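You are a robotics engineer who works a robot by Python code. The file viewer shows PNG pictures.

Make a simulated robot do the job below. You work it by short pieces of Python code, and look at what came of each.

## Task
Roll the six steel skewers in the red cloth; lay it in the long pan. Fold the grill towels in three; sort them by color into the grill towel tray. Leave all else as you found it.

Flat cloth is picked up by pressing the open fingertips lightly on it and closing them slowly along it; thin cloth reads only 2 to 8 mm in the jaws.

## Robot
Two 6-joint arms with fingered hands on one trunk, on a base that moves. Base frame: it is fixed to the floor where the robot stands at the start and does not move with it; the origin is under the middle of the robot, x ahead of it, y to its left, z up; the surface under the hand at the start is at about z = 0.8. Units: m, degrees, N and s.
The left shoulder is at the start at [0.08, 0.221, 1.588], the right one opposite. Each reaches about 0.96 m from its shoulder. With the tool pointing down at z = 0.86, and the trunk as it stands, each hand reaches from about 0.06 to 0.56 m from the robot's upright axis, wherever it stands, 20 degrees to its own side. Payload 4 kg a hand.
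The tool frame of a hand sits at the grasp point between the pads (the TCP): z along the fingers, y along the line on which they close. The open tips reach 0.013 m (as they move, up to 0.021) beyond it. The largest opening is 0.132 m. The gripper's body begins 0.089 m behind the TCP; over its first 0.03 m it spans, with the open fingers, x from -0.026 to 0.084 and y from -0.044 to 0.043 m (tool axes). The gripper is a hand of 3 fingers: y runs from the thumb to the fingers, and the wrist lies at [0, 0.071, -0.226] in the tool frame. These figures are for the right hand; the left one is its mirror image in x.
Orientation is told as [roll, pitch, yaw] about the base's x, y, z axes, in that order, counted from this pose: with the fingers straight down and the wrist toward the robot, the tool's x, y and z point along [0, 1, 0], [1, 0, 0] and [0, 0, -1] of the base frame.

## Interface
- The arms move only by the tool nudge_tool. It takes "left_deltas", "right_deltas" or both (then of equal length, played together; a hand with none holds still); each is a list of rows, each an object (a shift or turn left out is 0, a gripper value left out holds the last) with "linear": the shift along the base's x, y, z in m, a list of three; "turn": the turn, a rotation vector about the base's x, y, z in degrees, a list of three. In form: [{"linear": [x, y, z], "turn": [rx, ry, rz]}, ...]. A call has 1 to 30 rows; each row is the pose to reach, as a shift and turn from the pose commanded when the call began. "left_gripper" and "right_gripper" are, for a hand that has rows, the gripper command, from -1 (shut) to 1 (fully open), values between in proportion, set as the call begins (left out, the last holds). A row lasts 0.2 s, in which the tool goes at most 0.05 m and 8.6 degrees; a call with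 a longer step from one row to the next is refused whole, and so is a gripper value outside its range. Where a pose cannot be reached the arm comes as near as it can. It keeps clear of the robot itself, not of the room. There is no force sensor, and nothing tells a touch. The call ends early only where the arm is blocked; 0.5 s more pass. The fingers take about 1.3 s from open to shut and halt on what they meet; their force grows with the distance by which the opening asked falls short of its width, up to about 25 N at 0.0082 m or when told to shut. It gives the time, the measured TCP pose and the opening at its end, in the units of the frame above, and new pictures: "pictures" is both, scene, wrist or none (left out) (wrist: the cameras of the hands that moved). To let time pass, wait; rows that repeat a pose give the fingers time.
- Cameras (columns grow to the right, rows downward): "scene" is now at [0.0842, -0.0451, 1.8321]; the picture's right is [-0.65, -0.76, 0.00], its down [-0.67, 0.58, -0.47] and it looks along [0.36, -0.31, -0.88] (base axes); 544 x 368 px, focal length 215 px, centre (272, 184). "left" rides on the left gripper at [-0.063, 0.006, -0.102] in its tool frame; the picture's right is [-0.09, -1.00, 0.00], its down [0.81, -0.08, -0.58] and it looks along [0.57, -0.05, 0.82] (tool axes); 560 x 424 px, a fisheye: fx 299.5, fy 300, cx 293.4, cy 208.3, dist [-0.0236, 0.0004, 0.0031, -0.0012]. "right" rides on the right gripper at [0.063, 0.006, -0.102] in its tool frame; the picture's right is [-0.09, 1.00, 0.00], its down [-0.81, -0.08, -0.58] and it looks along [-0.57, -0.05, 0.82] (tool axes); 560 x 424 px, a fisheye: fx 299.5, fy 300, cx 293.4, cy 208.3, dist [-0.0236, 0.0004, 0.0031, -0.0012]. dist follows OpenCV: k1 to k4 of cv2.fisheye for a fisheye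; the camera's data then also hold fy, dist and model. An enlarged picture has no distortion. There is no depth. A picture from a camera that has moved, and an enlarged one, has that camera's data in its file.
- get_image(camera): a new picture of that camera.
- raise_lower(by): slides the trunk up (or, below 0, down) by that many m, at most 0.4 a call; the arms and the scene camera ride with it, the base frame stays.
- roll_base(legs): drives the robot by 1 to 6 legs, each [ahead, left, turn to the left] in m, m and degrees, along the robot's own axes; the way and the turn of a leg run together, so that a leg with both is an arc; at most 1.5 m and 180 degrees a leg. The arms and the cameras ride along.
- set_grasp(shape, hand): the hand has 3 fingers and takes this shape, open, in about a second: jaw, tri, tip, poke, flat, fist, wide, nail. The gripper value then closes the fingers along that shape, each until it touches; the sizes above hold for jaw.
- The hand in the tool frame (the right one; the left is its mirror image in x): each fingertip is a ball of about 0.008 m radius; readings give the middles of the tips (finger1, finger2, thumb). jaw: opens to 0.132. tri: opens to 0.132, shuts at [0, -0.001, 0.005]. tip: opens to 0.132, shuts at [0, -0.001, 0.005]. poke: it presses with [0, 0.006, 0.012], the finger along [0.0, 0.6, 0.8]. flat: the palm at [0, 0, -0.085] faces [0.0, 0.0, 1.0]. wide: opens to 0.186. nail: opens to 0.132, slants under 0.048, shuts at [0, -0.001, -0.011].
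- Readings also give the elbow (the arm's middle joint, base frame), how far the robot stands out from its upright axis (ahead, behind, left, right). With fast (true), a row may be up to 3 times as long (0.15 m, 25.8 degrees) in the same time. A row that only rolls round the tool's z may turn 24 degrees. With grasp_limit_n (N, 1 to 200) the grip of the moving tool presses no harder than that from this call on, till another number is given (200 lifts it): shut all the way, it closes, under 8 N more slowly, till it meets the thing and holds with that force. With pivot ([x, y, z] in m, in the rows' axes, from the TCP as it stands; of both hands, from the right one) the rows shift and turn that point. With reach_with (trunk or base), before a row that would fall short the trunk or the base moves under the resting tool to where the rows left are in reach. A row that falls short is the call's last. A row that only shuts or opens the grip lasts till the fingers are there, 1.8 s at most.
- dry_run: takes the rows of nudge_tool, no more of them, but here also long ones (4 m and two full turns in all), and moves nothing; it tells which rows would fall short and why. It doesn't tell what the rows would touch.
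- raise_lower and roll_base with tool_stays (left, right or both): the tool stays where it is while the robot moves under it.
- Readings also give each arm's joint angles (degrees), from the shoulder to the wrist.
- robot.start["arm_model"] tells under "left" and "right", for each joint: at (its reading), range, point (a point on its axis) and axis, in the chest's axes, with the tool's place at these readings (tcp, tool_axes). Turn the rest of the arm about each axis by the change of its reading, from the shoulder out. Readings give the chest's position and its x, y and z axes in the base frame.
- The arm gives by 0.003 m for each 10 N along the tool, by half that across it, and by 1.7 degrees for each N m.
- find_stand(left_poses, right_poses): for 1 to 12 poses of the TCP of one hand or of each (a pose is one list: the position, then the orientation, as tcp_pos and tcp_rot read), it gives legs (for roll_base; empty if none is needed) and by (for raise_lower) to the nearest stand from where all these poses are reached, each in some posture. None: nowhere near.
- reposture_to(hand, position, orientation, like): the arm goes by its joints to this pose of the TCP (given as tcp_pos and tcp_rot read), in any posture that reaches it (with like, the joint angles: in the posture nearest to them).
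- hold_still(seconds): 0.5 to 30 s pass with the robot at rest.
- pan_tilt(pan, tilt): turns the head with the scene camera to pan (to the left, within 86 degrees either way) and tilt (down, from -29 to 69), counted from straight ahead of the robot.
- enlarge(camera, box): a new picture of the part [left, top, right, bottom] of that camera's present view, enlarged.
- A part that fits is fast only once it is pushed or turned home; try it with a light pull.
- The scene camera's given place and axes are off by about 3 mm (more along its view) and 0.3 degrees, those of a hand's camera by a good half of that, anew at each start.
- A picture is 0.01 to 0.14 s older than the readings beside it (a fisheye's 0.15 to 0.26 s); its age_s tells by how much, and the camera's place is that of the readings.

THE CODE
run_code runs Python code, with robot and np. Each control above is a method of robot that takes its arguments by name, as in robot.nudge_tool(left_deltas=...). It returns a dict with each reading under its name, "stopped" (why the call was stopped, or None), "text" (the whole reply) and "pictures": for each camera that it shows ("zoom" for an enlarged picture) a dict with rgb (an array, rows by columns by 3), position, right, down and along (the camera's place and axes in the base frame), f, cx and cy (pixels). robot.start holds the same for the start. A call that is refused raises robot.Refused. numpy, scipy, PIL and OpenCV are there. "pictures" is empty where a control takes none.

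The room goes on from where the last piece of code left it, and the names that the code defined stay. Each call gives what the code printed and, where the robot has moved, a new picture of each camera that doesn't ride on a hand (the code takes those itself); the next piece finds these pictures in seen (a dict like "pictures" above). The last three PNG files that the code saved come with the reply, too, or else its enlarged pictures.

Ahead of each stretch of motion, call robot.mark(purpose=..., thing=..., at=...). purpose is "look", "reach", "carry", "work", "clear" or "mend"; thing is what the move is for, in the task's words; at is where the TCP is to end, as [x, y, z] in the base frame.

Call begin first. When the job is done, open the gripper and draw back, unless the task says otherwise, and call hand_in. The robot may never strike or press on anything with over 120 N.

Request:
begin()

```text
The code runs in /workdir/runs/start0.
t: 0.0
left_tcp_pos: [0.6043, -0.0546, 1.0525]
left_tcp_rot: [0.1, 0.0, 0.0]
left_gripper_width: 0.1318
left_shape: jaw
left_fingertips: [[-0.0117, 0.0739, 0.0043], [0.0119, 0.0734, 0.0052], [0.0001, -0.0755, 0.0046]]
left_joint angles: [-24.8, 57.3, 0.0, 15.5, 16.6, -109.1, 25.1]
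left_elbow: [0.3843, 0.0802, 1.4198]
right_tcp_pos: [0.3568, -0.4795, 0.9207]
right_tcp_rot: [0.0, -0.2, 0.1]
right_gripper_width: 0.132
right_shape: jaw
right_fingertips: [[0.0116, 0.074, 0.0045], [-0.0122, 0.0732, 0.0049], [-0.0001, -0.075, 0.0039]]
right_joint angles: [36.8, 8.6, 0.0, 75.3, -25.2, -115.3, -41.2]
right_elbow: [0.1562, -0.2764, 1.2265]
trunk travel left (down, up): [-0.84, 0.0]
robot x, y, heading: [0.0045, 0.0021, 0.2]
stands out: [0.74, 0.29, 0.314, 0.536]
chest position: [0.0053, -0.002, 1.587]
chest axes: [[1.0, 0.0, -0.0028], [0.0, 1.0, 0.0014], [0.0028, -0.0014, 1.0]]
head pan, tilt: [-40.9, 61.5]
at 0 s; pictures: scene
```

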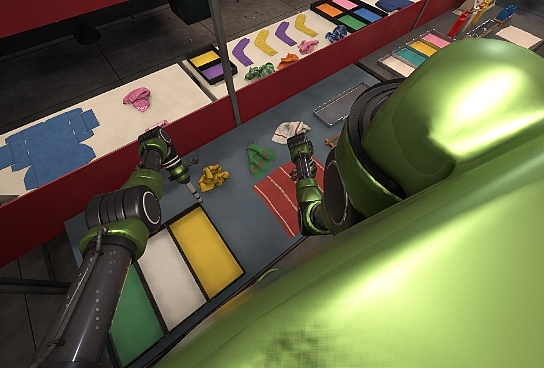

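```python
from PIL import Image
import json
def save(p,name,scale=1):
    im=Image.fromarray(p['rgb'])
    if scale!=1: im=im.resize((int(im.width*scale),int(im.height*scale)),Image.LANCZOS)
    im.save(name)
print(robot.start.keys())
print(robot.start['arm_model'])
print(robot.start['text'])
r=robot.get_image(camera='scene'); print(r['pictures']['scene'].keys())
save(r['pictures']['scene'],'s.png',2.5)
r=robot.get_image(camera='left'); save(r['pictures']['left'],'l.png',2)
r=robot.get_image(camera='right'); save(r['pictures']['right'],'r.png',2)
print({k:v for k,v in r['pictures']['right'].items() if k!='rgb'})
```

```text
dict_keys(['stopped', 'text', 't', 'left_tcp_pos', 'left_tcp_rot', 'left_gripper_width', 'left_shape', 'left_fingertips', 'left_joint angles', 'left_elbow', 'right_tcp_pos', 'right_tcp_rot', 'right_gripper_width', 'right_shape', 'right_fingertips', 'right_joint angles', 'right_elbow', 'trunk travel left (down, up)', 'robot x, y, heading', 'stands out', 'chest position', 'chest axes', 'head pan, tilt', 'pictures', 'arm_model'])
{'left': {'at': [-24.82, 57.32, 0.0, 15.51, 16.57, -109.13, 25.1], 'range': [[-107.0, 107.0], [-66.0, 124.0], [0.0, 0.0], [2.0, 147.0], [-164.0, 164.0], [-115.0, 115.0], [-172.0, 172.0]], 'point': [[0.0752, 0.2232, 0.1037], [0.0755, 0.2231, 0.0], [0.1616, 0.1832, -0.0604], [0.3811, 0.0817, -0.1694], [0.466, 0.0424, -0.2377], [0.6679, -0.0509, -0.3057], [0.6232, -0.0511, -0.3596]], 'axis': [[-0.0028, 0.0014, 1.0], [-0.4198, -0.9076, 0.0001], [0.0, 0.0, 0.0], [-0.4198, -0.9076, 0.0001], [-0.868, 0.4015, 0.2923], [-0.3267, -0.9049, 0.2728], [0.6378, 0.0019, 0.7702]], 'slides': [False, False, False, False, False, False, False], 'tcp': [0.5986, -0.0515, -0.5318], 'tool_axes': [[-0.0001, 1.0, -0.0024], [1.0, 0.0001, 0.0065], [0.0065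, -0.0024, -1.0]]}, 'right': {'at': [36.76, 8.65, 0.0, 75.29, -25.16, -115.26, -41.24], 'range': [[-107.0, 107.0], [-66.0, 124.0], [0.0, 0.0], [2.0, 147.0], [-164.0, 164.0], [-115.0, 115.0], [-172.0, 172.0]], 'point': [[0.0752, -0.2185, 0.1043], [0.0755, -0.2186, 0.0007], [0.0894, -0.2289, -0.1105], [0.1518, -0.2753, -0.3641], [0.2359, -0.3381, -0.413], [0.4213, -0.4766, -0.4369], [0.3767, -0.4768, -0.4909]], 'axis': [[0.0028, -0.0014, -1.0], [-0.5985, -0.8012, -0.0006], [0.0, 0.0, 0.0], [-0.5985, -0.8012, -0.0006], [0.797, -0.5953, -0.1026], [-0.5069, -0.7514, 0.4224], [-0.6371, -0.0034, -0.7707]], 'slides': [False, False, False, False, False, False, False], 'tcp': [0.3522, -0.4774, -0.663], 'tool_axes': [[-0.0016, 1.0, -0.0031], [1.0, 0.0017, 0.0073], [0.0073, -0.0031, -1.0]]}}
t: 0.0
left_tcp_pos: [0.6043, -0.0546, 1.0525]
left_tcp_rot: [0.1, 0.0, 0.0]
left_gripper_width: 0.1318
left_shape: jaw
left_fingertips: [[-0.0117, 0.0739, 0.0043], [0.0119, 0.0734, 0.0052], [0.0001, -0.0755, 0.0046]]
left_joint angles: [-24.8, 57.3, 0.0, 15.5, 16.6, -109.1, 25.1]
left_elbow: [0.3843, 0.0802, 1.4198]
right_tcp_pos: [0.3568, -0.4795, 0.9207]
right_tcp_rot: [0.0, -0.2, 0.1]
right_gripper_width: 0.132
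right_shape: jaw
right_fingertips: [[0.0116, 0.074, 0.0045], [-0.0122, 0.0732, 0.0049], [-0.0001, -0.075, 0.0039]]
right_joint angles: [36.8, 8.6, 0.0, 75.3, -25.2, -115.3, -41.2]
right_elbow: [0.1562, -0.2764, 1.2265]
trunk travel left (down, up): [-0.84, 0.0]
robot x, y, heading: [0.0045, 0.0021, 0.2]
stands out: [0.74, 0.29, 0.314, 0.536]
chest position: [0.0053, -0.002, 1.587]
chest axes: [[1.0, 0.0, -0.0028], [0.0, 1.0, 0.0014], [0.0028, -0.0014, 1.0]]
head pan, tilt: [-40.9, 61.5]
dict_keys(['position', 'right', 'down', 'along', 'f', 'cx', 'cy', 'age_s', 'rgb'])
{'position': array([ 0.3642, -0.4168,  1.0233]), 'right': array([ 0.9958, -0.0911,  0.0022]), 'down': array([-0.0758, -0.8143,  0.5754]), 'along': array([-0.0506, -0.5732, -0.8179]), 'f': 299.5, 'cx': 293.4, 'cy': 208.3, 'fy': 300.0, 'dist': array([-0.0236,  0.0004,  0.0031, -0.0012]), 'model': 'fisheye', 'age_s': 0.257}
at 0 s; pictures: s.png, l.png, r.png
```

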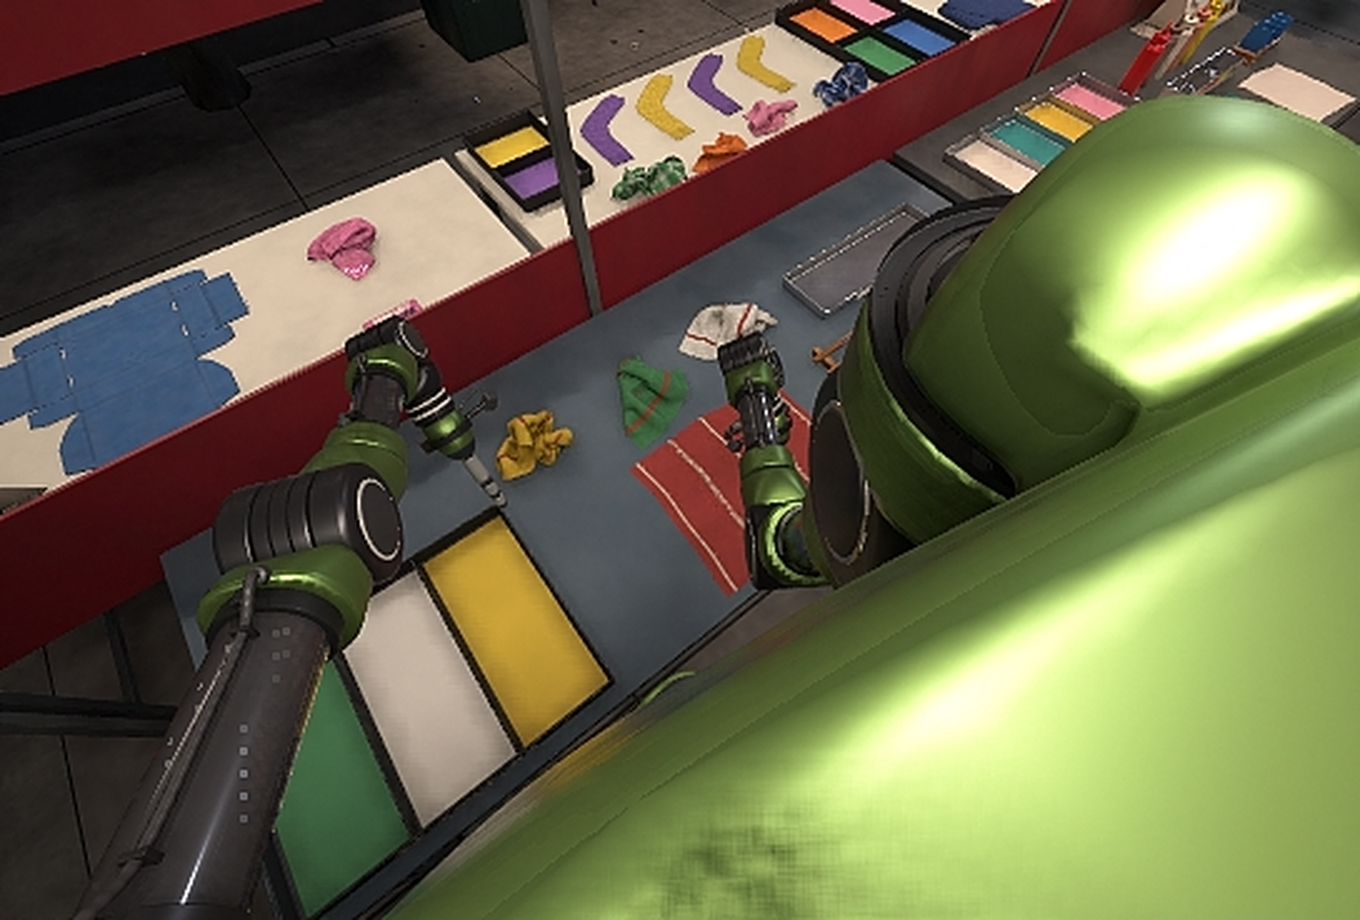

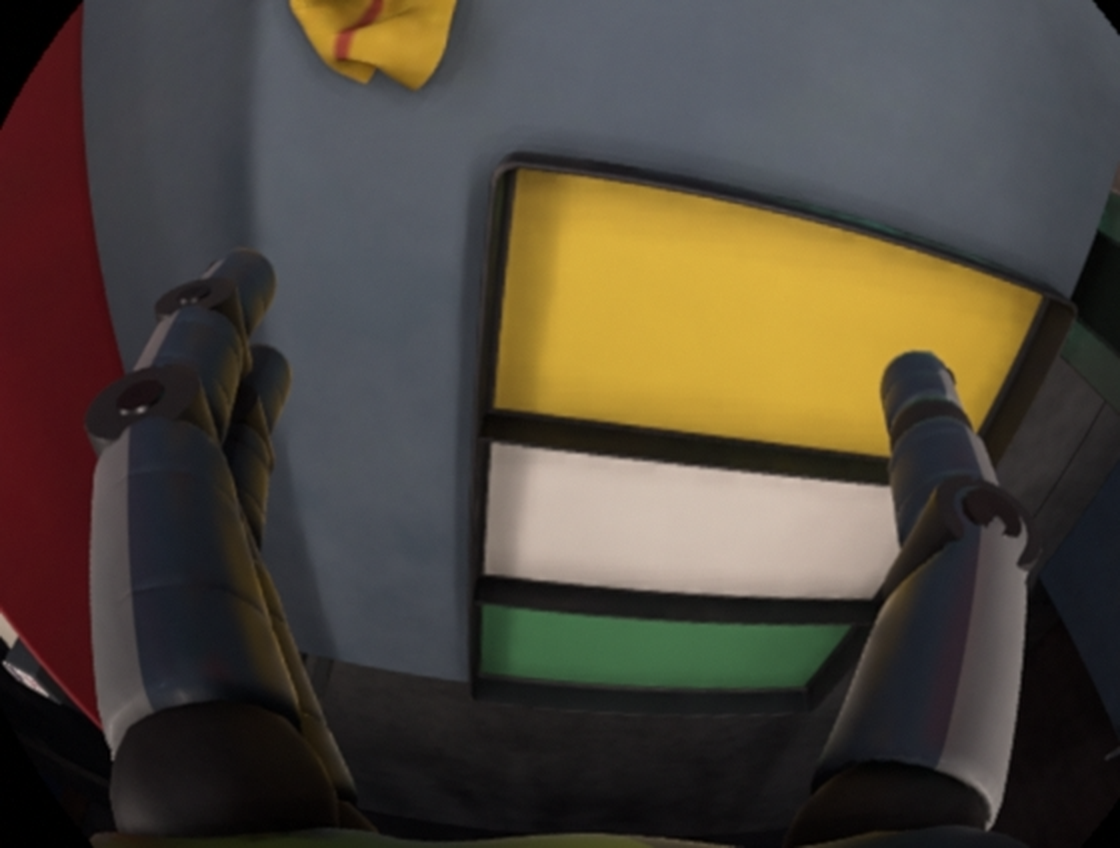

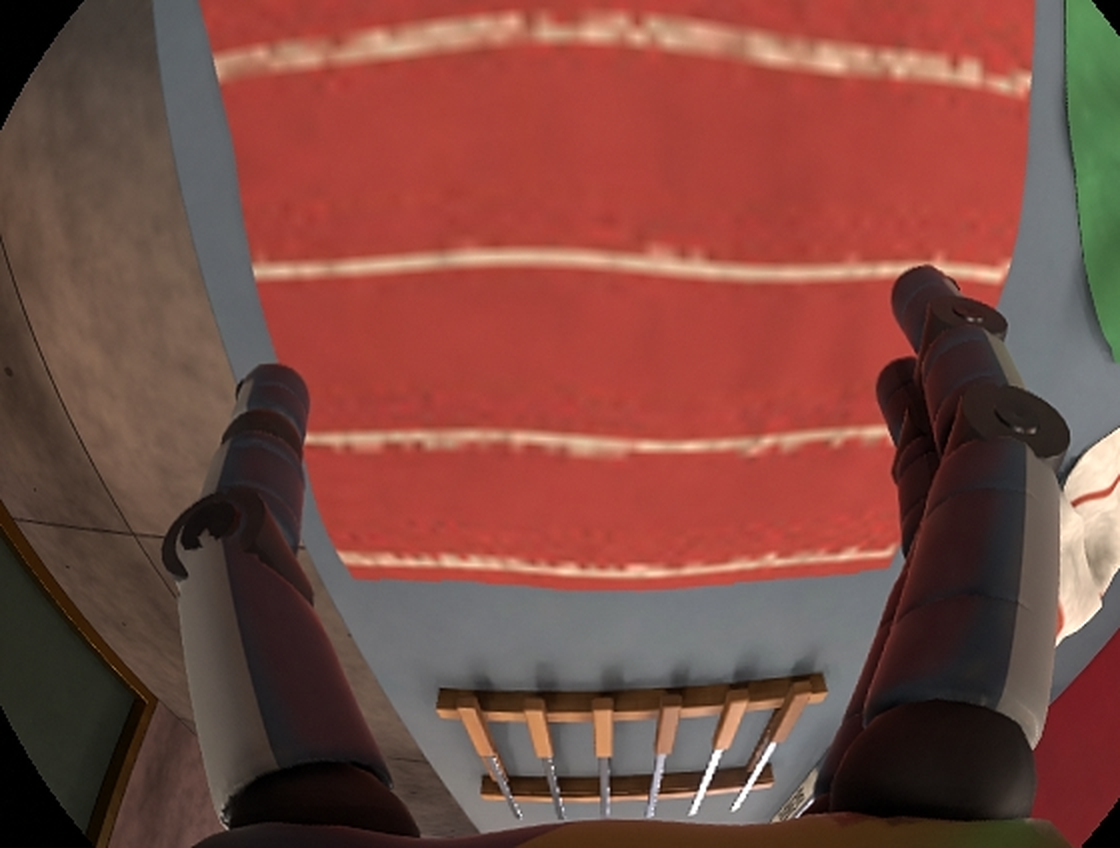

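```python
import cv2
from scipy.spatial.transform import Rotation as Rot
def camR(p): return np.array([p['right'],p['down'],p['along']],float)
def proj(p,P):
    P=np.asarray(P,float); c=(P-np.asarray(p['position']))@camR(p).T
    if p.get('model')=='fisheye':
        r=np.hypot(c[...,0],c[...,1]); th=np.arctan2(r,c[...,2]); k=p['dist']
        td=th*(1+k[0]*th**2+k[1]*th**4+k[2]*th**6+k[3]*th**8)
        s=td/np.maximum(r,1e-9)
        u=p['cx']+p['f']*s*c[...,0]; v=p['cy']+p.get('fy',p['f'])*s*c[...,1]
        bad=th>1.35
    else:
        z=np.maximum(c[...,2],1e-6)
        u=p['cx']+p['f']*c[...,0]/z; v=p['cy']+p.get('fy',p['f'])*c[...,1]/z
        bad=c[...,2]<=0
    u=np.where(bad,-1e4,u); v=np.where(bad,-1e4,v)
    return np.stack([u,v],-1)
def ray(p,u,v):
    x=(u-p['cx'])/p['f']; y=(v-p['cy'])/p.get('fy',p['f'])
    if p.get('model')=='fisheye':
        td=np.hypot(x,y); th=td; k=p['dist']
        for _ in range(20): th=td/(1+k[0]*th**2+k[1]*th**4+k[2]*th**6+k[3]*th**8)
        s=np.sin(th)/max(td,1e-9); d=np.array([x*s,y*s,np.cos(th)])
    else: d=np.array([x,y,1.]); d/=np.linalg.norm(d)
    return d@camR(p)
def unp(p,u,v,z=0.8):
    d=ray(p,u,v); o=np.asarray(p['position'],float); return o+d*(z-o[2])/d[2]
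def tri(obs):
    A=np.zeros((3,3)); b=np.zeros(3)
    for p,u,v in obs:
        d=ray(p,u,v); M=np.eye(3)-np.outer(d,d); A+=M; b+=M@np.asarray(p['position'])
    X=np.linalg.solve(A,b)
    return X,[float(np.linalg.norm(proj(p,X)-[u,v])) for p,u,v in obs]
def topview(p,x0,x1,y0,y1,z=0.8,res=0.001,name=None,grid=0.05,marks=()):
    # picture: up=+x, right=-y
    xs=np.arange(x1,x0,-res); ys=np.arange(y1,y0,-res)
    X,Y=np.meshgrid(xs,ys,indexing='ij')
    uv=proj(p,np.stack([X,Y,np.full_like(X,z)],-1)).astype(np.float32)
    im=cv2.remap(p['rgb'],uv[...,0],uv[...,1],cv2.INTER_CUBIC)
    raw=im.copy()
    if grid:
        ov=im.copy()
        for x in np.arange(np.ceil(x0/grid)*grid,x1,grid):
            r=int(round((x1-x)/res)); cv2.line(ov,(0,r),(im.shape[1],r),(255,255,255),1)
        for y in np.arange(np.ceil(y0/grid)*grid,y1,grid):
            c=int(round((y1-y)/res)); cv2.line(ov,(c,0),(c,im.shape[0]),(255,255,255),1)
        im=cv2.addWeighted(im,0.8,ov,0.2,0)
        for x in np.arange(np.ceil(x0/grid)*grid,x1,grid):
            r=int(round((x1-x)/res)); cv2.putText(im,'%.2f'%x,(2,r+4),0,0.4,(0,255,255),1)
        for y in np.arange(np.ceil(y0/grid)*grid,y1,grid):
            c=int(round((y1-y)/res)); cv2.putText(im,'%.2f'%y,(c-18,12),0,0.4,(0,255,255),1)
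    for m in marks:
        cv2.drawMarker(im,(int(round((y1-m[1])/res)),int(round((x1-m[0])/res))),(255,0,255),cv2.MARKER_CROSS,10,1)
    if name: Image.fromarray(im).save(name)
    return raw
def pic(c): return robot.get_image(camera=c)['pictures'][c]
def zoom(c,box): return robot.enlarge(camera=c,box=[int(b) for b in box])['pictures']['zoom']
S0=pic('scene');L0=pic('left');R0=pic('right')
topview(S0,0.1,1.0,-1.5,0.45,res=0.0014,name='a.png',grid=0.1)
topview(R0,0.1,0.9,-1.3,-0.3,res=0.001,name='b.png')
topview(L0,0.1,0.9,-0.5,0.5,res=0.001,name='c.png')
```

```text
at 0 s; pictures: a.png, b.png, c.png
```

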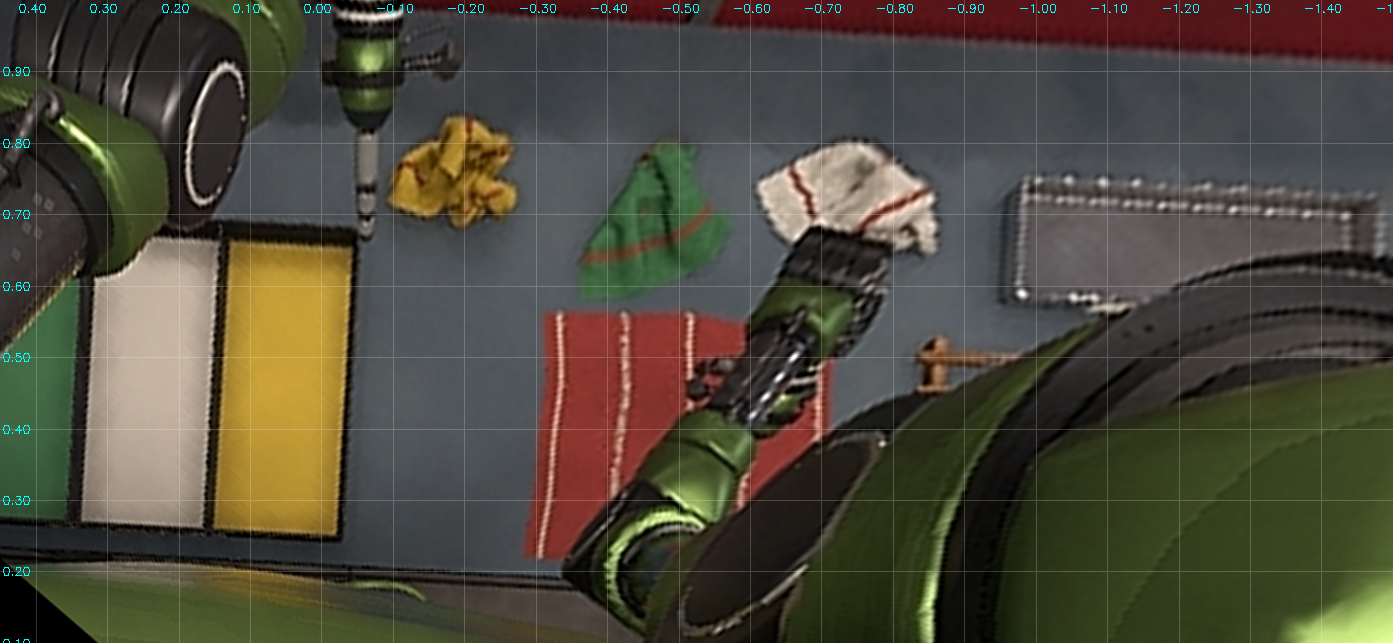

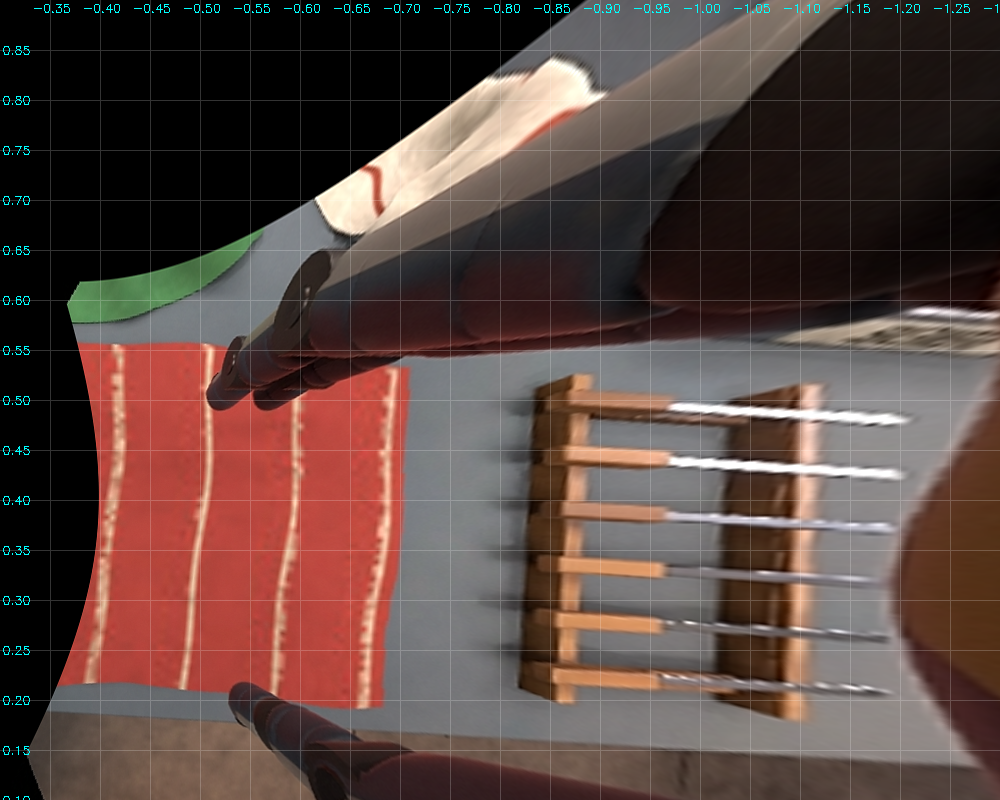

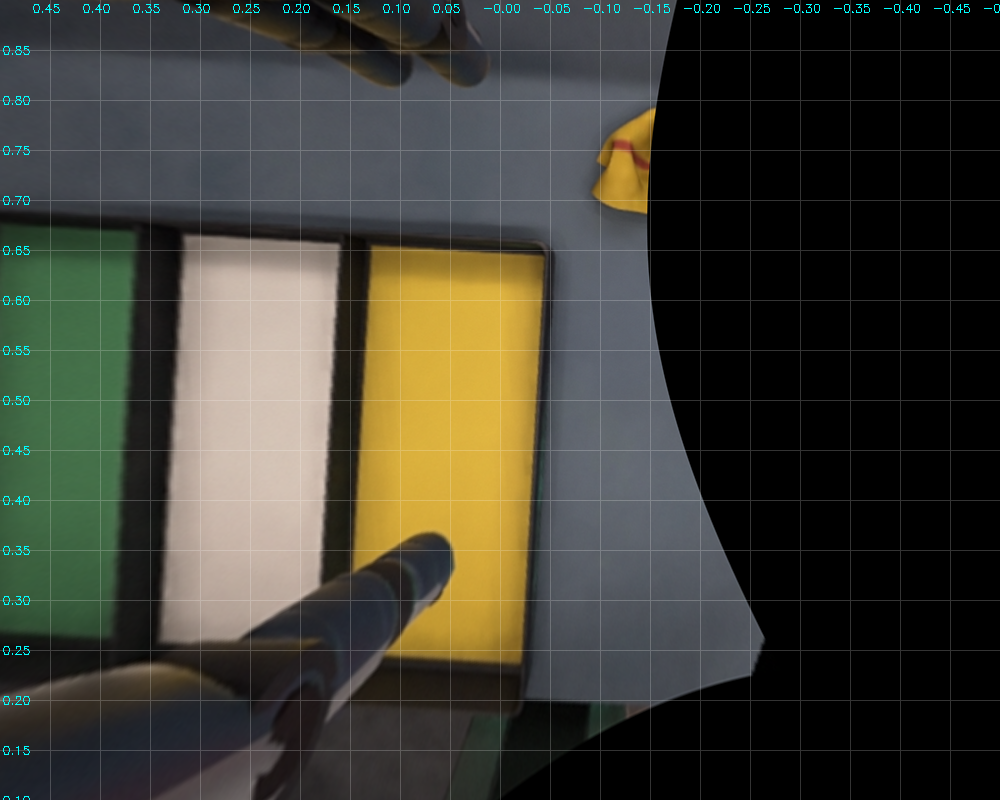

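```python
z1=zoom('scene',[185,105,335,205]); save(z1,'a.png',2)
z2=zoom('scene',[300,0,544,165]); save(z2,'b.png',2)
z3=zoom('right',[180,310,460,424]); save(z3,'c.png',2)
print(z1['rgb'].shape,z3['rgb'].shape, {k:v for k,v in z3.items() if k!='rgb'})
```

```text
(368, 544, 3) (560, 560, 3) {'position': array([ 0.3642, -0.4168,  1.0233]), 'right': array([ 0.9958, -0.0911,  0.0022]), 'down': array([-0.0758, -0.8143,  0.5754]), 'along': array([-0.0506, -0.5732, -0.8179]), 'f': 424.7, 'cx': 214.1, 'cy': -19.0, 'age_s': 0.257}
at 0 s; pictures: a.png, b.png, c.png
```

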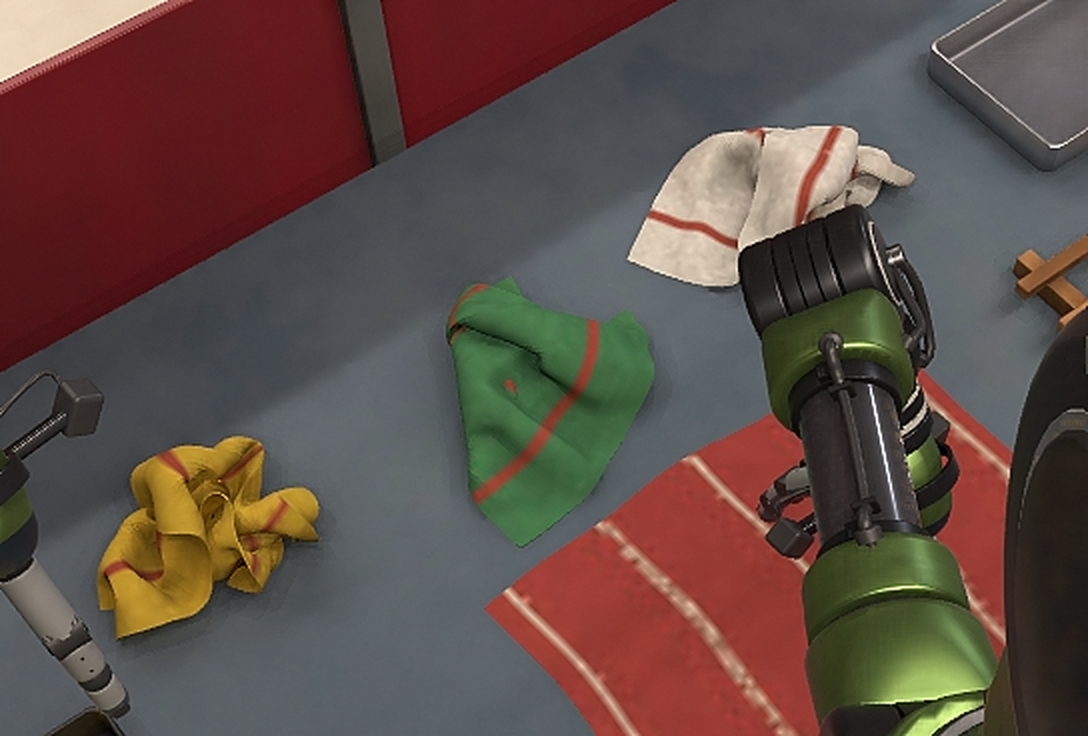

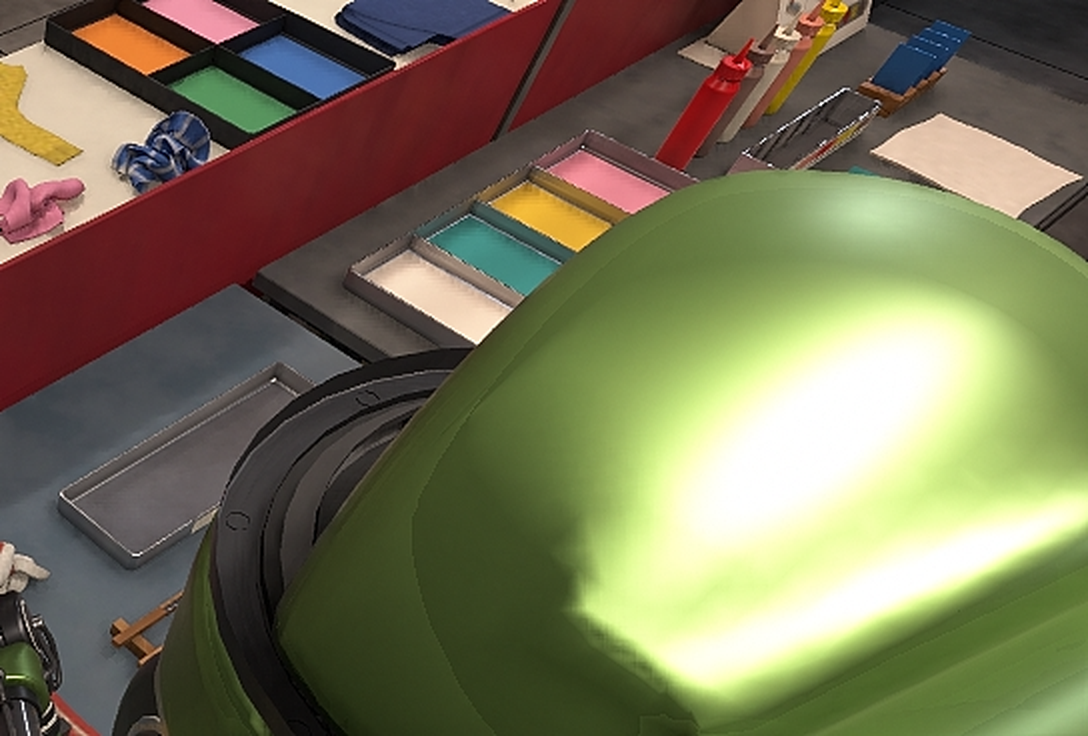

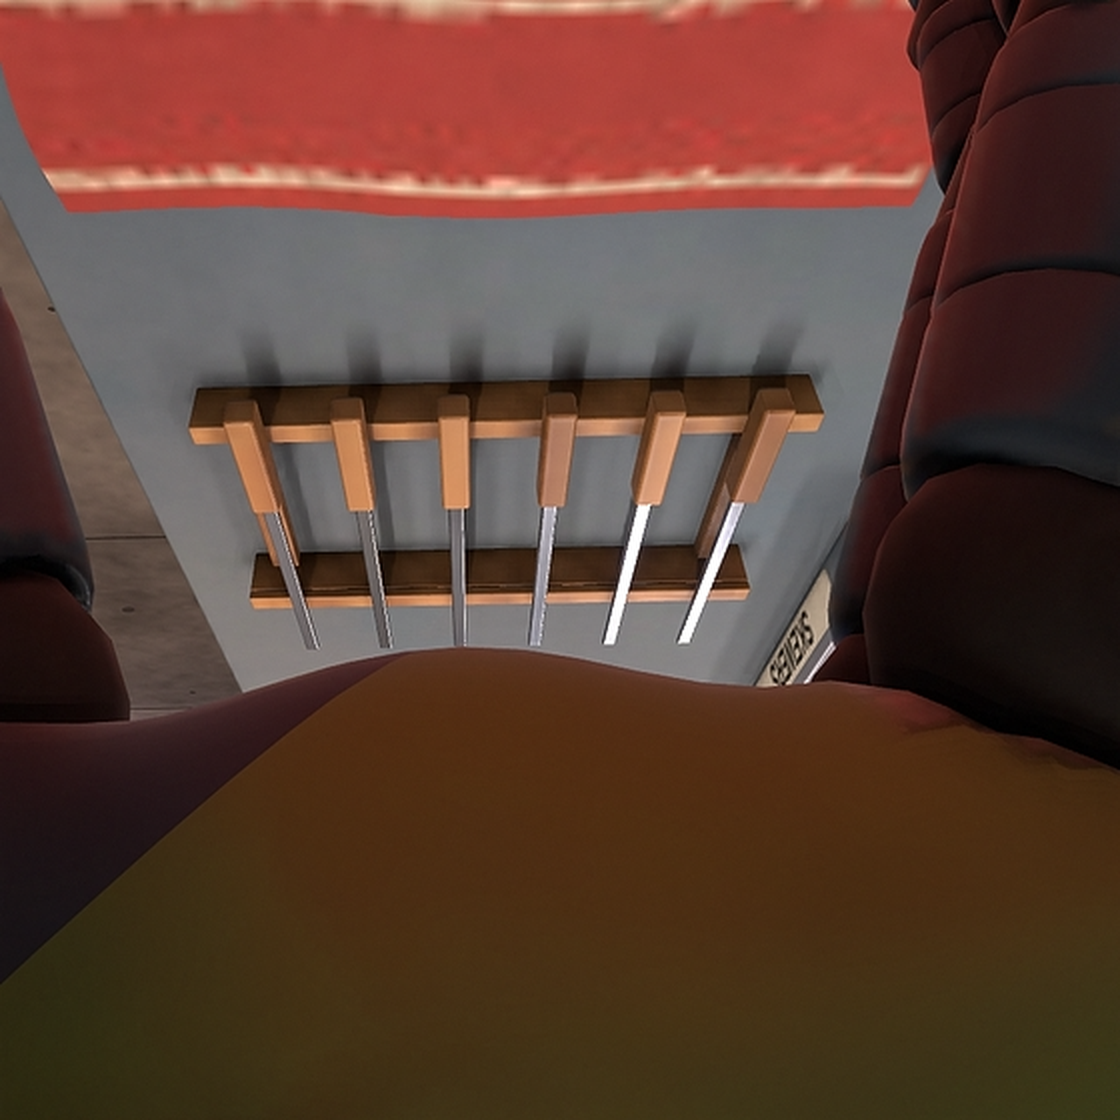

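```python
topview(R0,-2.0,0.6,-3.0,0.2,z=0.0,res=0.003,name='a.png',grid=0.2)
topview(L0,-1.2,0.8,-1.0,2.0,z=0.0,res=0.003,name='b.png',grid=0.2)
z=zoom('left',[430,0,560,300]); save(z,'c.png',1.5)
print(unp(R0,77,351,0),unp(R0,0,253,0))
```

```text
[-2.22642462 -2.80993621  0.        ] [-2.10398037 -1.35373657  0.        ]
at 0 s; pictures: a.png, b.png, c.png
```

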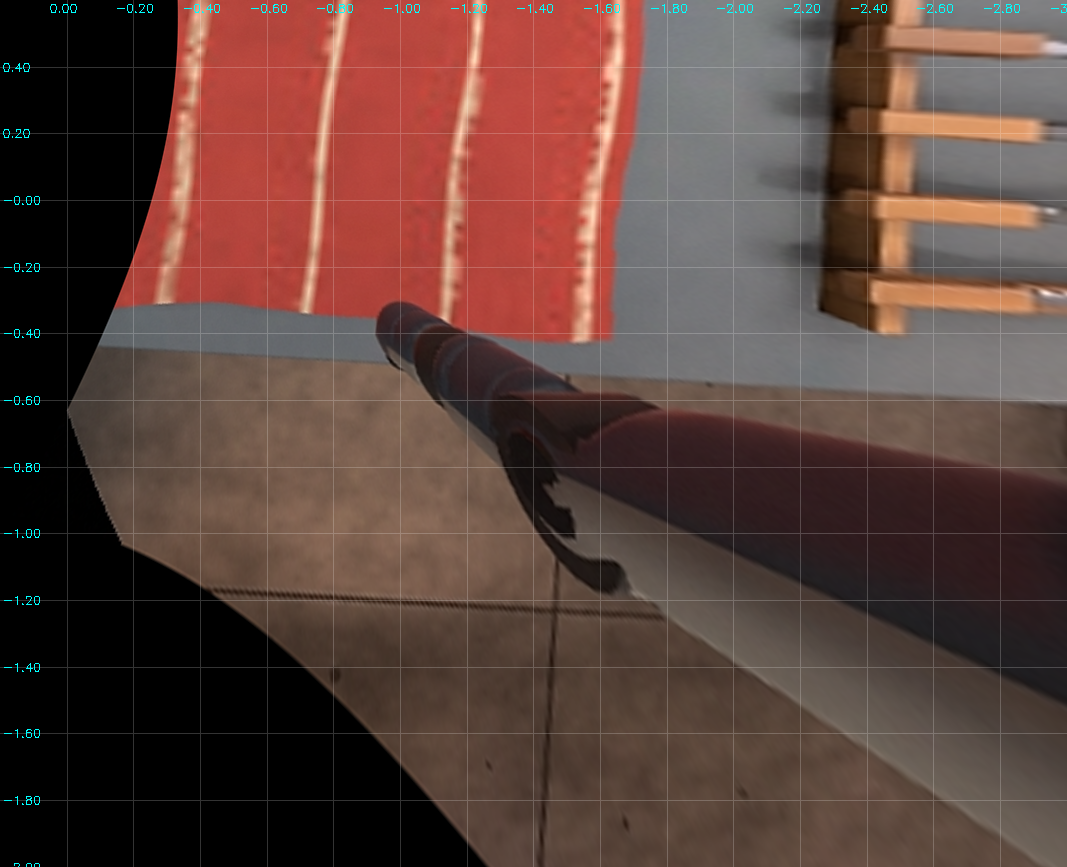

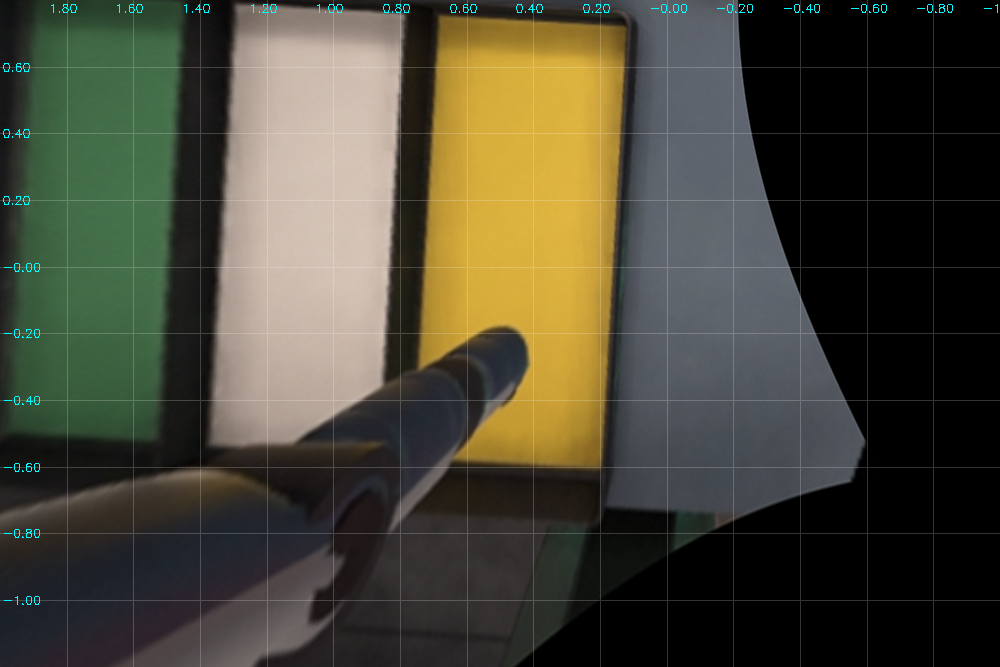

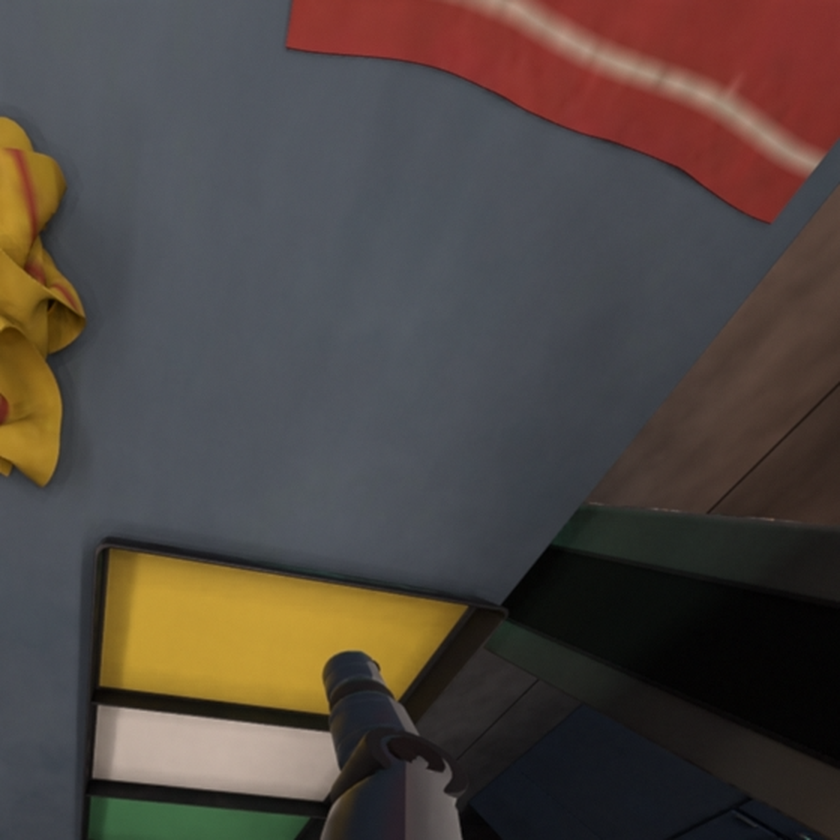

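```python
from scipy.optimize import least_squares
AM=robot.start['arm_model']
R00=np.array([[0,1,0],[1,0,0],[0,0,-1]],float).T   # columns = tool axes in base
def Rrpy(rpy): return Rot.from_euler('xyz',rpy,degrees=True).as_matrix()@R00
def rpy_of(R): return Rot.from_matrix(R@R00.T).as_euler('xyz',degrees=True)
def rv(v): return Rot.from_rotvec(v,degrees=True).as_matrix()
JI=[0,1,3,4,5,6]
def fk(h,q,full=False):
    m=AM[h]; R=np.eye(3); t=np.zeros(3); pts=[]
    for i in range(7):
        p=np.array(m['point'][i]); pts.append(R@p+t)
        if i==2: continue
        a=np.array(m['axis'][i]); a=a/np.linalg.norm(a); th=np.radians(q[i]-m['at'][i])
        K=np.array([[0,-a[2],a[1]],[a[2],0,-a[0]],[-a[1],a[0],0]])
        Ri=np.eye(3)+np.sin(th)*K+(1-np.cos(th))*K@K
        t=t+R@(p-Ri@p); R=R@Ri
    P=R@np.array(m['tcp'])+t; Rt=R@np.array(m['tool_axes']).T
    return (P,Rt,pts) if full else (P,Rt)
def ik(h,P,R,q0,chest):
    # chest=(x,y,z,heading)
    Rc=rv([0,0,chest[3]]); Pc=Rc.T@(np.asarray(P)-np.asarray(chest[:3])); Rl=Rc.T@R
    lo=np.array([AM[h]['range'][i][0] for i in JI]); hi=np.array([AM[h]['range'][i][1] for i in JI])
    def full(x): q=np.zeros(7); q[JI]=x; return q
    def f(x):
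        p,r=fk(h,full(x)); return np.r_[(p-Pc),0.2*Rot.from_matrix(r@Rl.T).as_rotvec()]
    x0=np.clip(np.asarray(q0,float)[JI],lo+1e-3,hi-1e-3)
    s=least_squares(f,x0,bounds=(lo,hi),x_scale=30,max_nfev=60,xtol=1e-6,ftol=1e-6)
    return full(s.x),float(np.linalg.norm(s.fun))
qR0=robot.start['right_joint angles']; qL0=robot.start['left_joint angles']
np.set_printoptions(precision=4,suppress=True,linewidth=160)
import time
t=time.time()
for cz in [1.587,1.5,1.4]:
  print('chest z',cz)
  for x in [0.25,0.35,0.45,0.55,0.65,0.75]:
    s=''
    for y in [0.1,-0.1,-0.25,-0.4]:
        ok=[]
        for pit in range(-90,91,15):
            q,e=ik('right',[x,y,0.81],Rrpy([0,pit,0]),qR0,(0,0,cz,0))
            ok.append('#' if e<0.002 else '.')
        s+='  y%.2f '%y+''.join(ok[:6])+'|'+ok[6]+'|'+''.join(ok[7:])
    print(' x',x,s)
print(time.time()-t)
```

```text
chest z 1.587
 x 0.25   y0.10 ..####|#|......  y-0.10 .#####|#|##....  y-0.25 .#####|#|#.....  y-0.40 .#####|#|#.....
 x 0.35   y0.10 ..####|.|......  y-0.10 ######|#|#.....  y-0.25 ######|#|#.....  y-0.40 .#####|#|......
 x 0.45   y0.10 ..###.|.|......  y-0.10 .#####|#|......  y-0.25 ######|#|......  y-0.40 .#####|.|......
 x 0.55   y0.10 ......|.|......  y-0.10 .####.|.|......  y-0.25 .####.|.|......  y-0.40 ..###.|.|......
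 x 0.65   y0.10 ......|.|......  y-0.10 ......|.|......  y-0.25 ......|.|......  y-0.40 ......|.|......
 x 0.75   y0.10 ......|.|......  y-0.10 ......|.|......  y-0.25 ......|.|......  y-0.40 ......|.|......
chest z 1.5
 x 0.25   y0.10 ######|#|##....  y-0.10 ######|.|......  y-0.25 ..####|.|......  y-0.40 ######|#|......
 x 0.35   y0.10 ######|#|#.....  y-0.10 ######|.|......  y-0.25 ######|.|......  y-0.40 ######|.|.#....
 x 0.45   y0.10 ######|#|......  y-0.10 ######|.|#.....  y-0.25 ######|.|......  y-0.40 ######|#|......
 x 0.55   y0.10 .####.|.|......  y-0.10 ######|.|......  y-0.25 ######|#|......  y-0.40 ######|.|......
 x 0.65   y0.10 ......|.|......  y-0.10 #####.|.|......  y-0.25 #####.|.|......  y-0.40 .####.|.|......
 x 0.75   y0.10 ......|.|......  y-0.10 ......|.|......  y-0.25 ......|.|......  y-0.40 ......|.|......
chest z 1.4
 x 0.25   y0.10 ######|.|......  y-0.10 #####.|.|......  y-0.25 ..###.|.|......  y-0.40 ######|.|......
 x 0.35   y0.10 ######|.|......  y-0.10 #####.|.|......  y-0.25 #####.|.|......  y-0.40 #####.|.|......
 x 0.45   y0.10 ######|.|......  y-0.10 #####.|.|......  y-0.25 #####.|.|......  y-0.40 #####.|.|......
 x 0.55   y0.10 ######|.|......  y-0.10 #####.|.|......  y-0.25 #####.|.|#.....  y-0.40 #####.|.|......
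 x 0.65   y0.10 #####.|.|......  y-0.10 ######|.|......  y-0.25 ######|.|......  y-0.40 ######|.|......
 x 0.75   y0.10 ......|.|......  y-0.10 ####..|.|......  y-0.25 #####.|.|......  y-0.40 ####..|.|......
39.84862971305847
at 0 s; pictures: none, as the robot has not moved
```

```python
ST={}
cmd={}
def upd(r,sync=()):
    ST.update({k:v for k,v in r.items() if k not in('pictures',)})
    for h in sync: cmd[h]=(np.array(r[h+'_tcp_pos'],float),Rrpy(r[h+'_tcp_rot']))
    return r
def brief(r,hs=('left','right')):
    s='t=%.1f stopped=%s'%(r['t'],r['stopped'])
    for h in hs: s+='\n %s %s %s w=%.4f q=%s'%(h,r[h+'_tcp_pos'],r[h+'_tcp_rot'],r[h+'_gripper_width'],r[h+'_joint angles'])
    s+='\n base %s chest %s'%(r['robot x, y, heading'],r['chest position'])
    print(s)
robot.mark(purpose='reach',thing='steel skewers',at=[0.30,-1.05,0.92])
r=upd(robot.roll_base(legs=[[-0.018,-0.56,-3.4]]),('left','right')); print(r['text'])
r=upd(robot.pan_tilt(pan=-12,tilt=62))
S1=r['pictures']['scene']; save(S1,'a.png',2)
R1=pic('right'); save(R1,'b.png',2)
L1=pic('left'); save(L1,'c.png',2)
```

```text
t: 4.2
left_tcp_pos: [0.5628, -0.6499, 1.0525]
left_tcp_rot: [0.1, 0.1, -3.8]
left_gripper_width: 0.1318
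left_shape: jaw
left_fingertips: [[-0.0117, 0.0739, 0.0043], [0.0119, 0.0734, 0.0052], [0.0001, -0.0755, 0.0046]]
left_joint angles: [-24.9, 57.6, 0.0, 14.9, 16.5, -108.9, 25.1]
left_elbow: [0.3565, -0.503, 1.4166]
right_tcp_pos: [0.2877, -1.0589, 0.9206]
right_tcp_rot: [0.1, 0.0, -3.8]
right_gripper_width: 0.132
right_shape: jaw
right_fingertips: [[0.0116, 0.074, 0.0045], [-0.0122, 0.0732, 0.0049], [-0.0001, -0.075, 0.0039]]
right_joint angles: [36.8, 8.7, 0.0, 75.1, -25.2, -115.3, -41.3]
right_elbow: [0.1001, -0.8411, 1.224]
trunk travel left (down, up): [-0.84, 0.0]
robot x, y, heading: [-0.0385, -0.5541, -4.2]
stands out: [0.74, 0.29, 0.312, 0.537]
chest position: [-0.0343, -0.5579, 1.5876]
chest axes: [[0.9977, -0.0673, -0.0028], [0.0673, 0.9977, 0.0022], [0.0026, -0.0024, 1.0]]
head pan, tilt: [-40.9, 61.5]
at 6 s; pictures: scene, a.png, b.png, c.png
```

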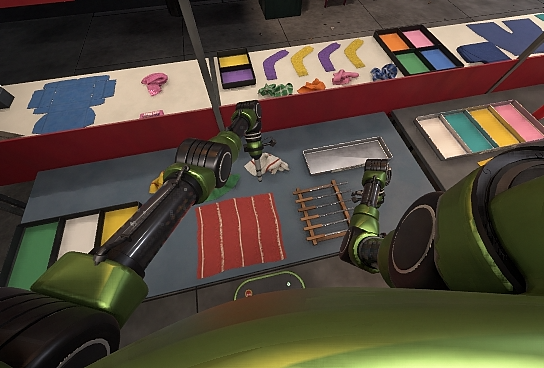

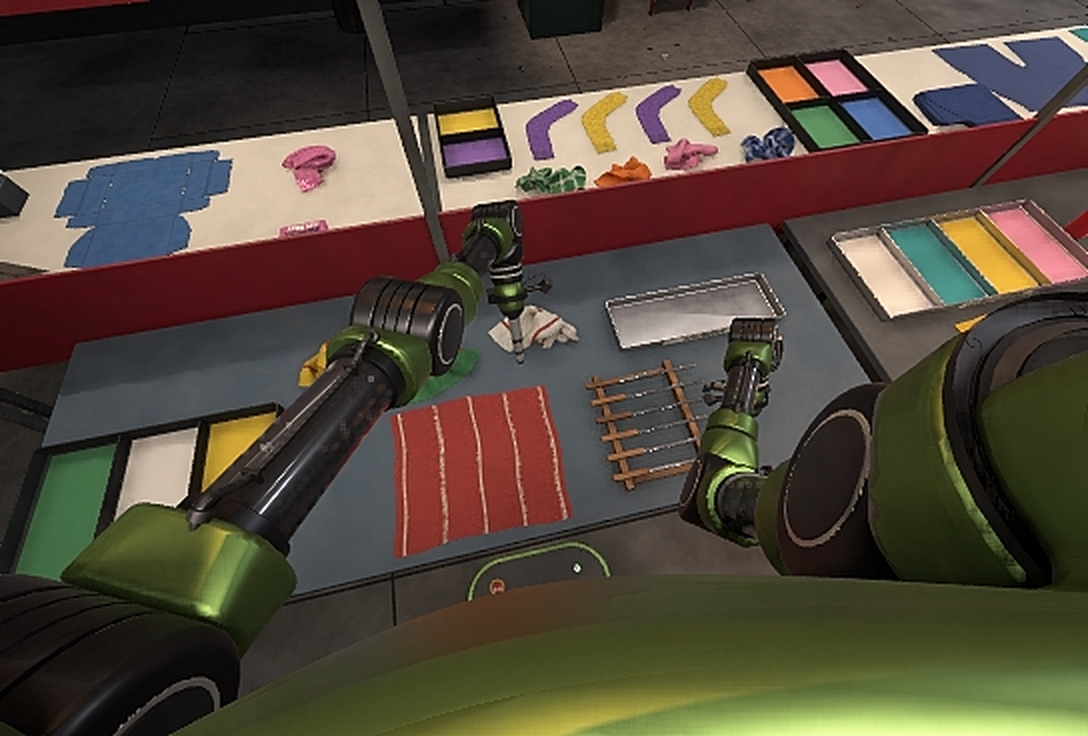

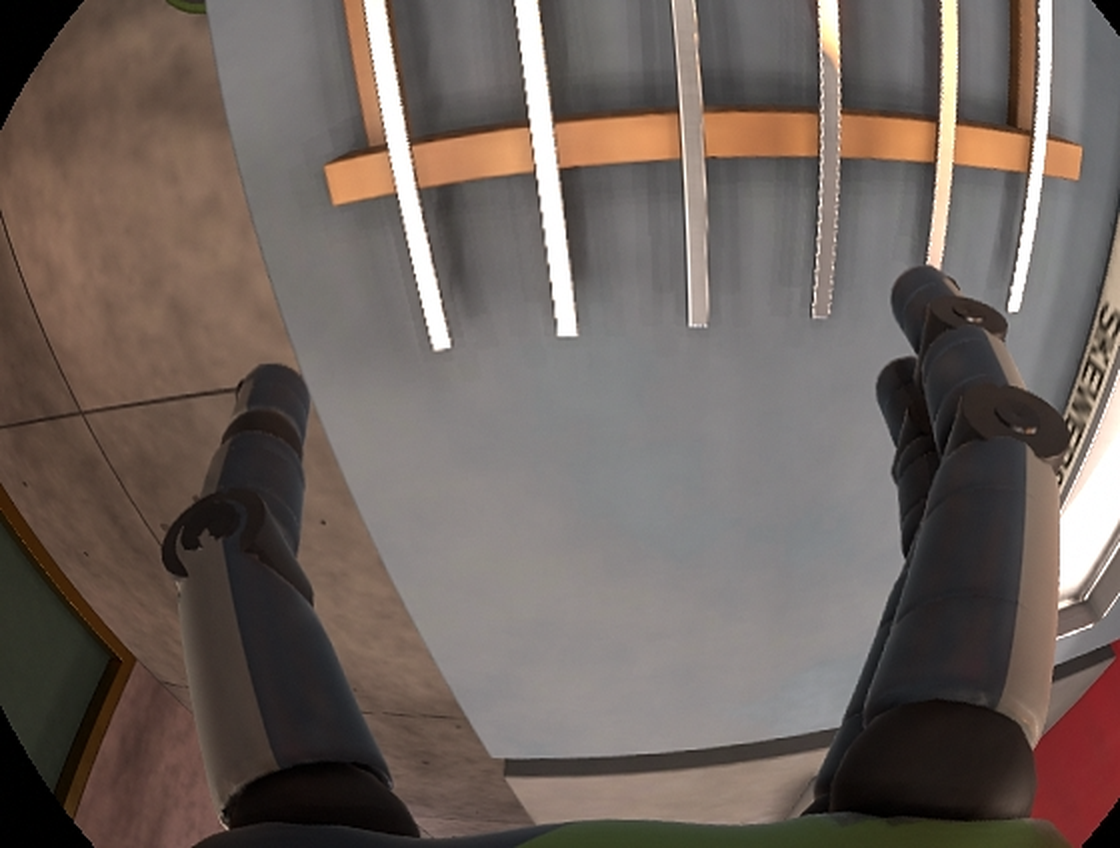

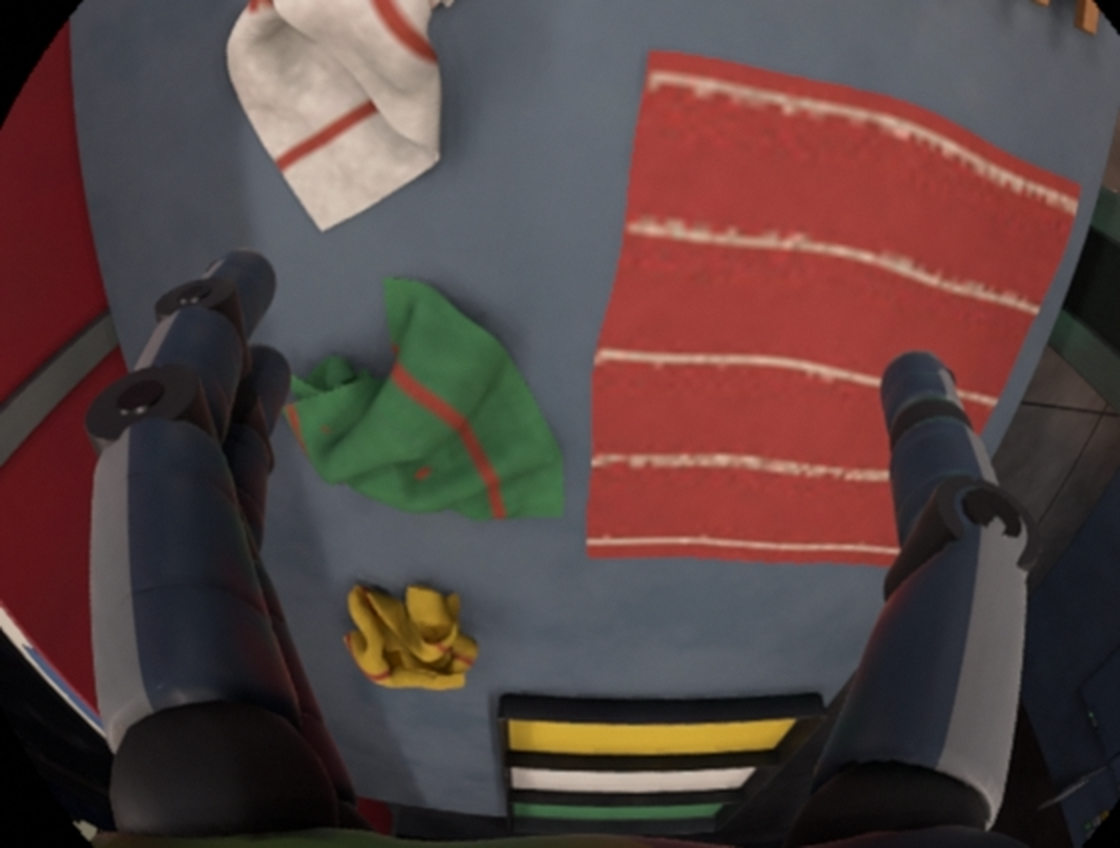

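```python
def h2(p,u,v): return (p,(u+0.5)/2-0.5,(v+0.5)/2-0.5)
print('cloth far right',tri([h2(R0,892,567),h2(L1,650,51),h2(S1,543,385)]))
print('cloth near right',tri([h2(R0,354,578),h2(L1,1079,186),h2(S1,572,519)]))
print('cloth far left',tri([h2(L1,588,557),h2(z1,484,607)]))
print('green corner',tri([h2(L1,562,517),h2(z1,520,547)]))
print('white corner',tri([h2(L1,324,230),h2(z1,627,260)]))
tips0=[(316,647),(387,646),(461,645),(535,644),(609,643),(682,642)]
tips1=[(442,349),(567,335),(698,326),(821,318),None,(1014,312)]
for a,b in zip(tips0,tips1):
    if b: print('tip',tri([h2(z3,*a),h2(R1,*b)]))
zr=zoom('scene',[280,165,370,255]); save(zr,'a.png',2.5)
topview(zr,0.18,0.56,-1.2,-0.74,z=0.835,res=0.0005,name='b.png')
topview(L1,0.15,0.9,-0.95,-0.05,z=0.8,res=0.001,name='c.png')
```

```text
cloth far right (array([ 0.5331, -0.709 ,  0.8034]), [2.2260431381720474, 5.092798583401866, 0.743648157072401])
cloth near right (array([ 0.1928, -0.6818,  0.8006]), [1.2856593935383664, 1.8117059471112946, 0.6530869928431793])
cloth far left (array([ 0.554 , -0.3109,  0.8038]), [1.2539838906591714, 1.4563619332389521])
green corner (array([ 0.5762, -0.3625,  0.8056]), [0.9252422626867222, 0.9677807136201932])
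white corner (array([ 0.7327, -0.6051,  0.8044]), [1.7406029143539126, 1.3181393631486744])
tip (array([ 0.228 , -1.0902,  0.8276]), [1.0942509250426955, 1.8004581940905149])
tip (array([ 0.2749, -1.0928,  0.8273]), [0.4838064479057587, 0.8588591906953643])
tip (array([ 0.3231, -1.0966,  0.8269]), [0.3795322970183931, 0.63507262192187])
tip (array([ 0.3713, -1.0991,  0.827 ]), [0.21384138924935409, 0.29363967471043373])
tip (array([ 0.4665, -1.1042,  0.8277]), [0.4369349351698933, 0.5429957843658195])
at 6 s; pictures: a.png, b.png, c.png
```

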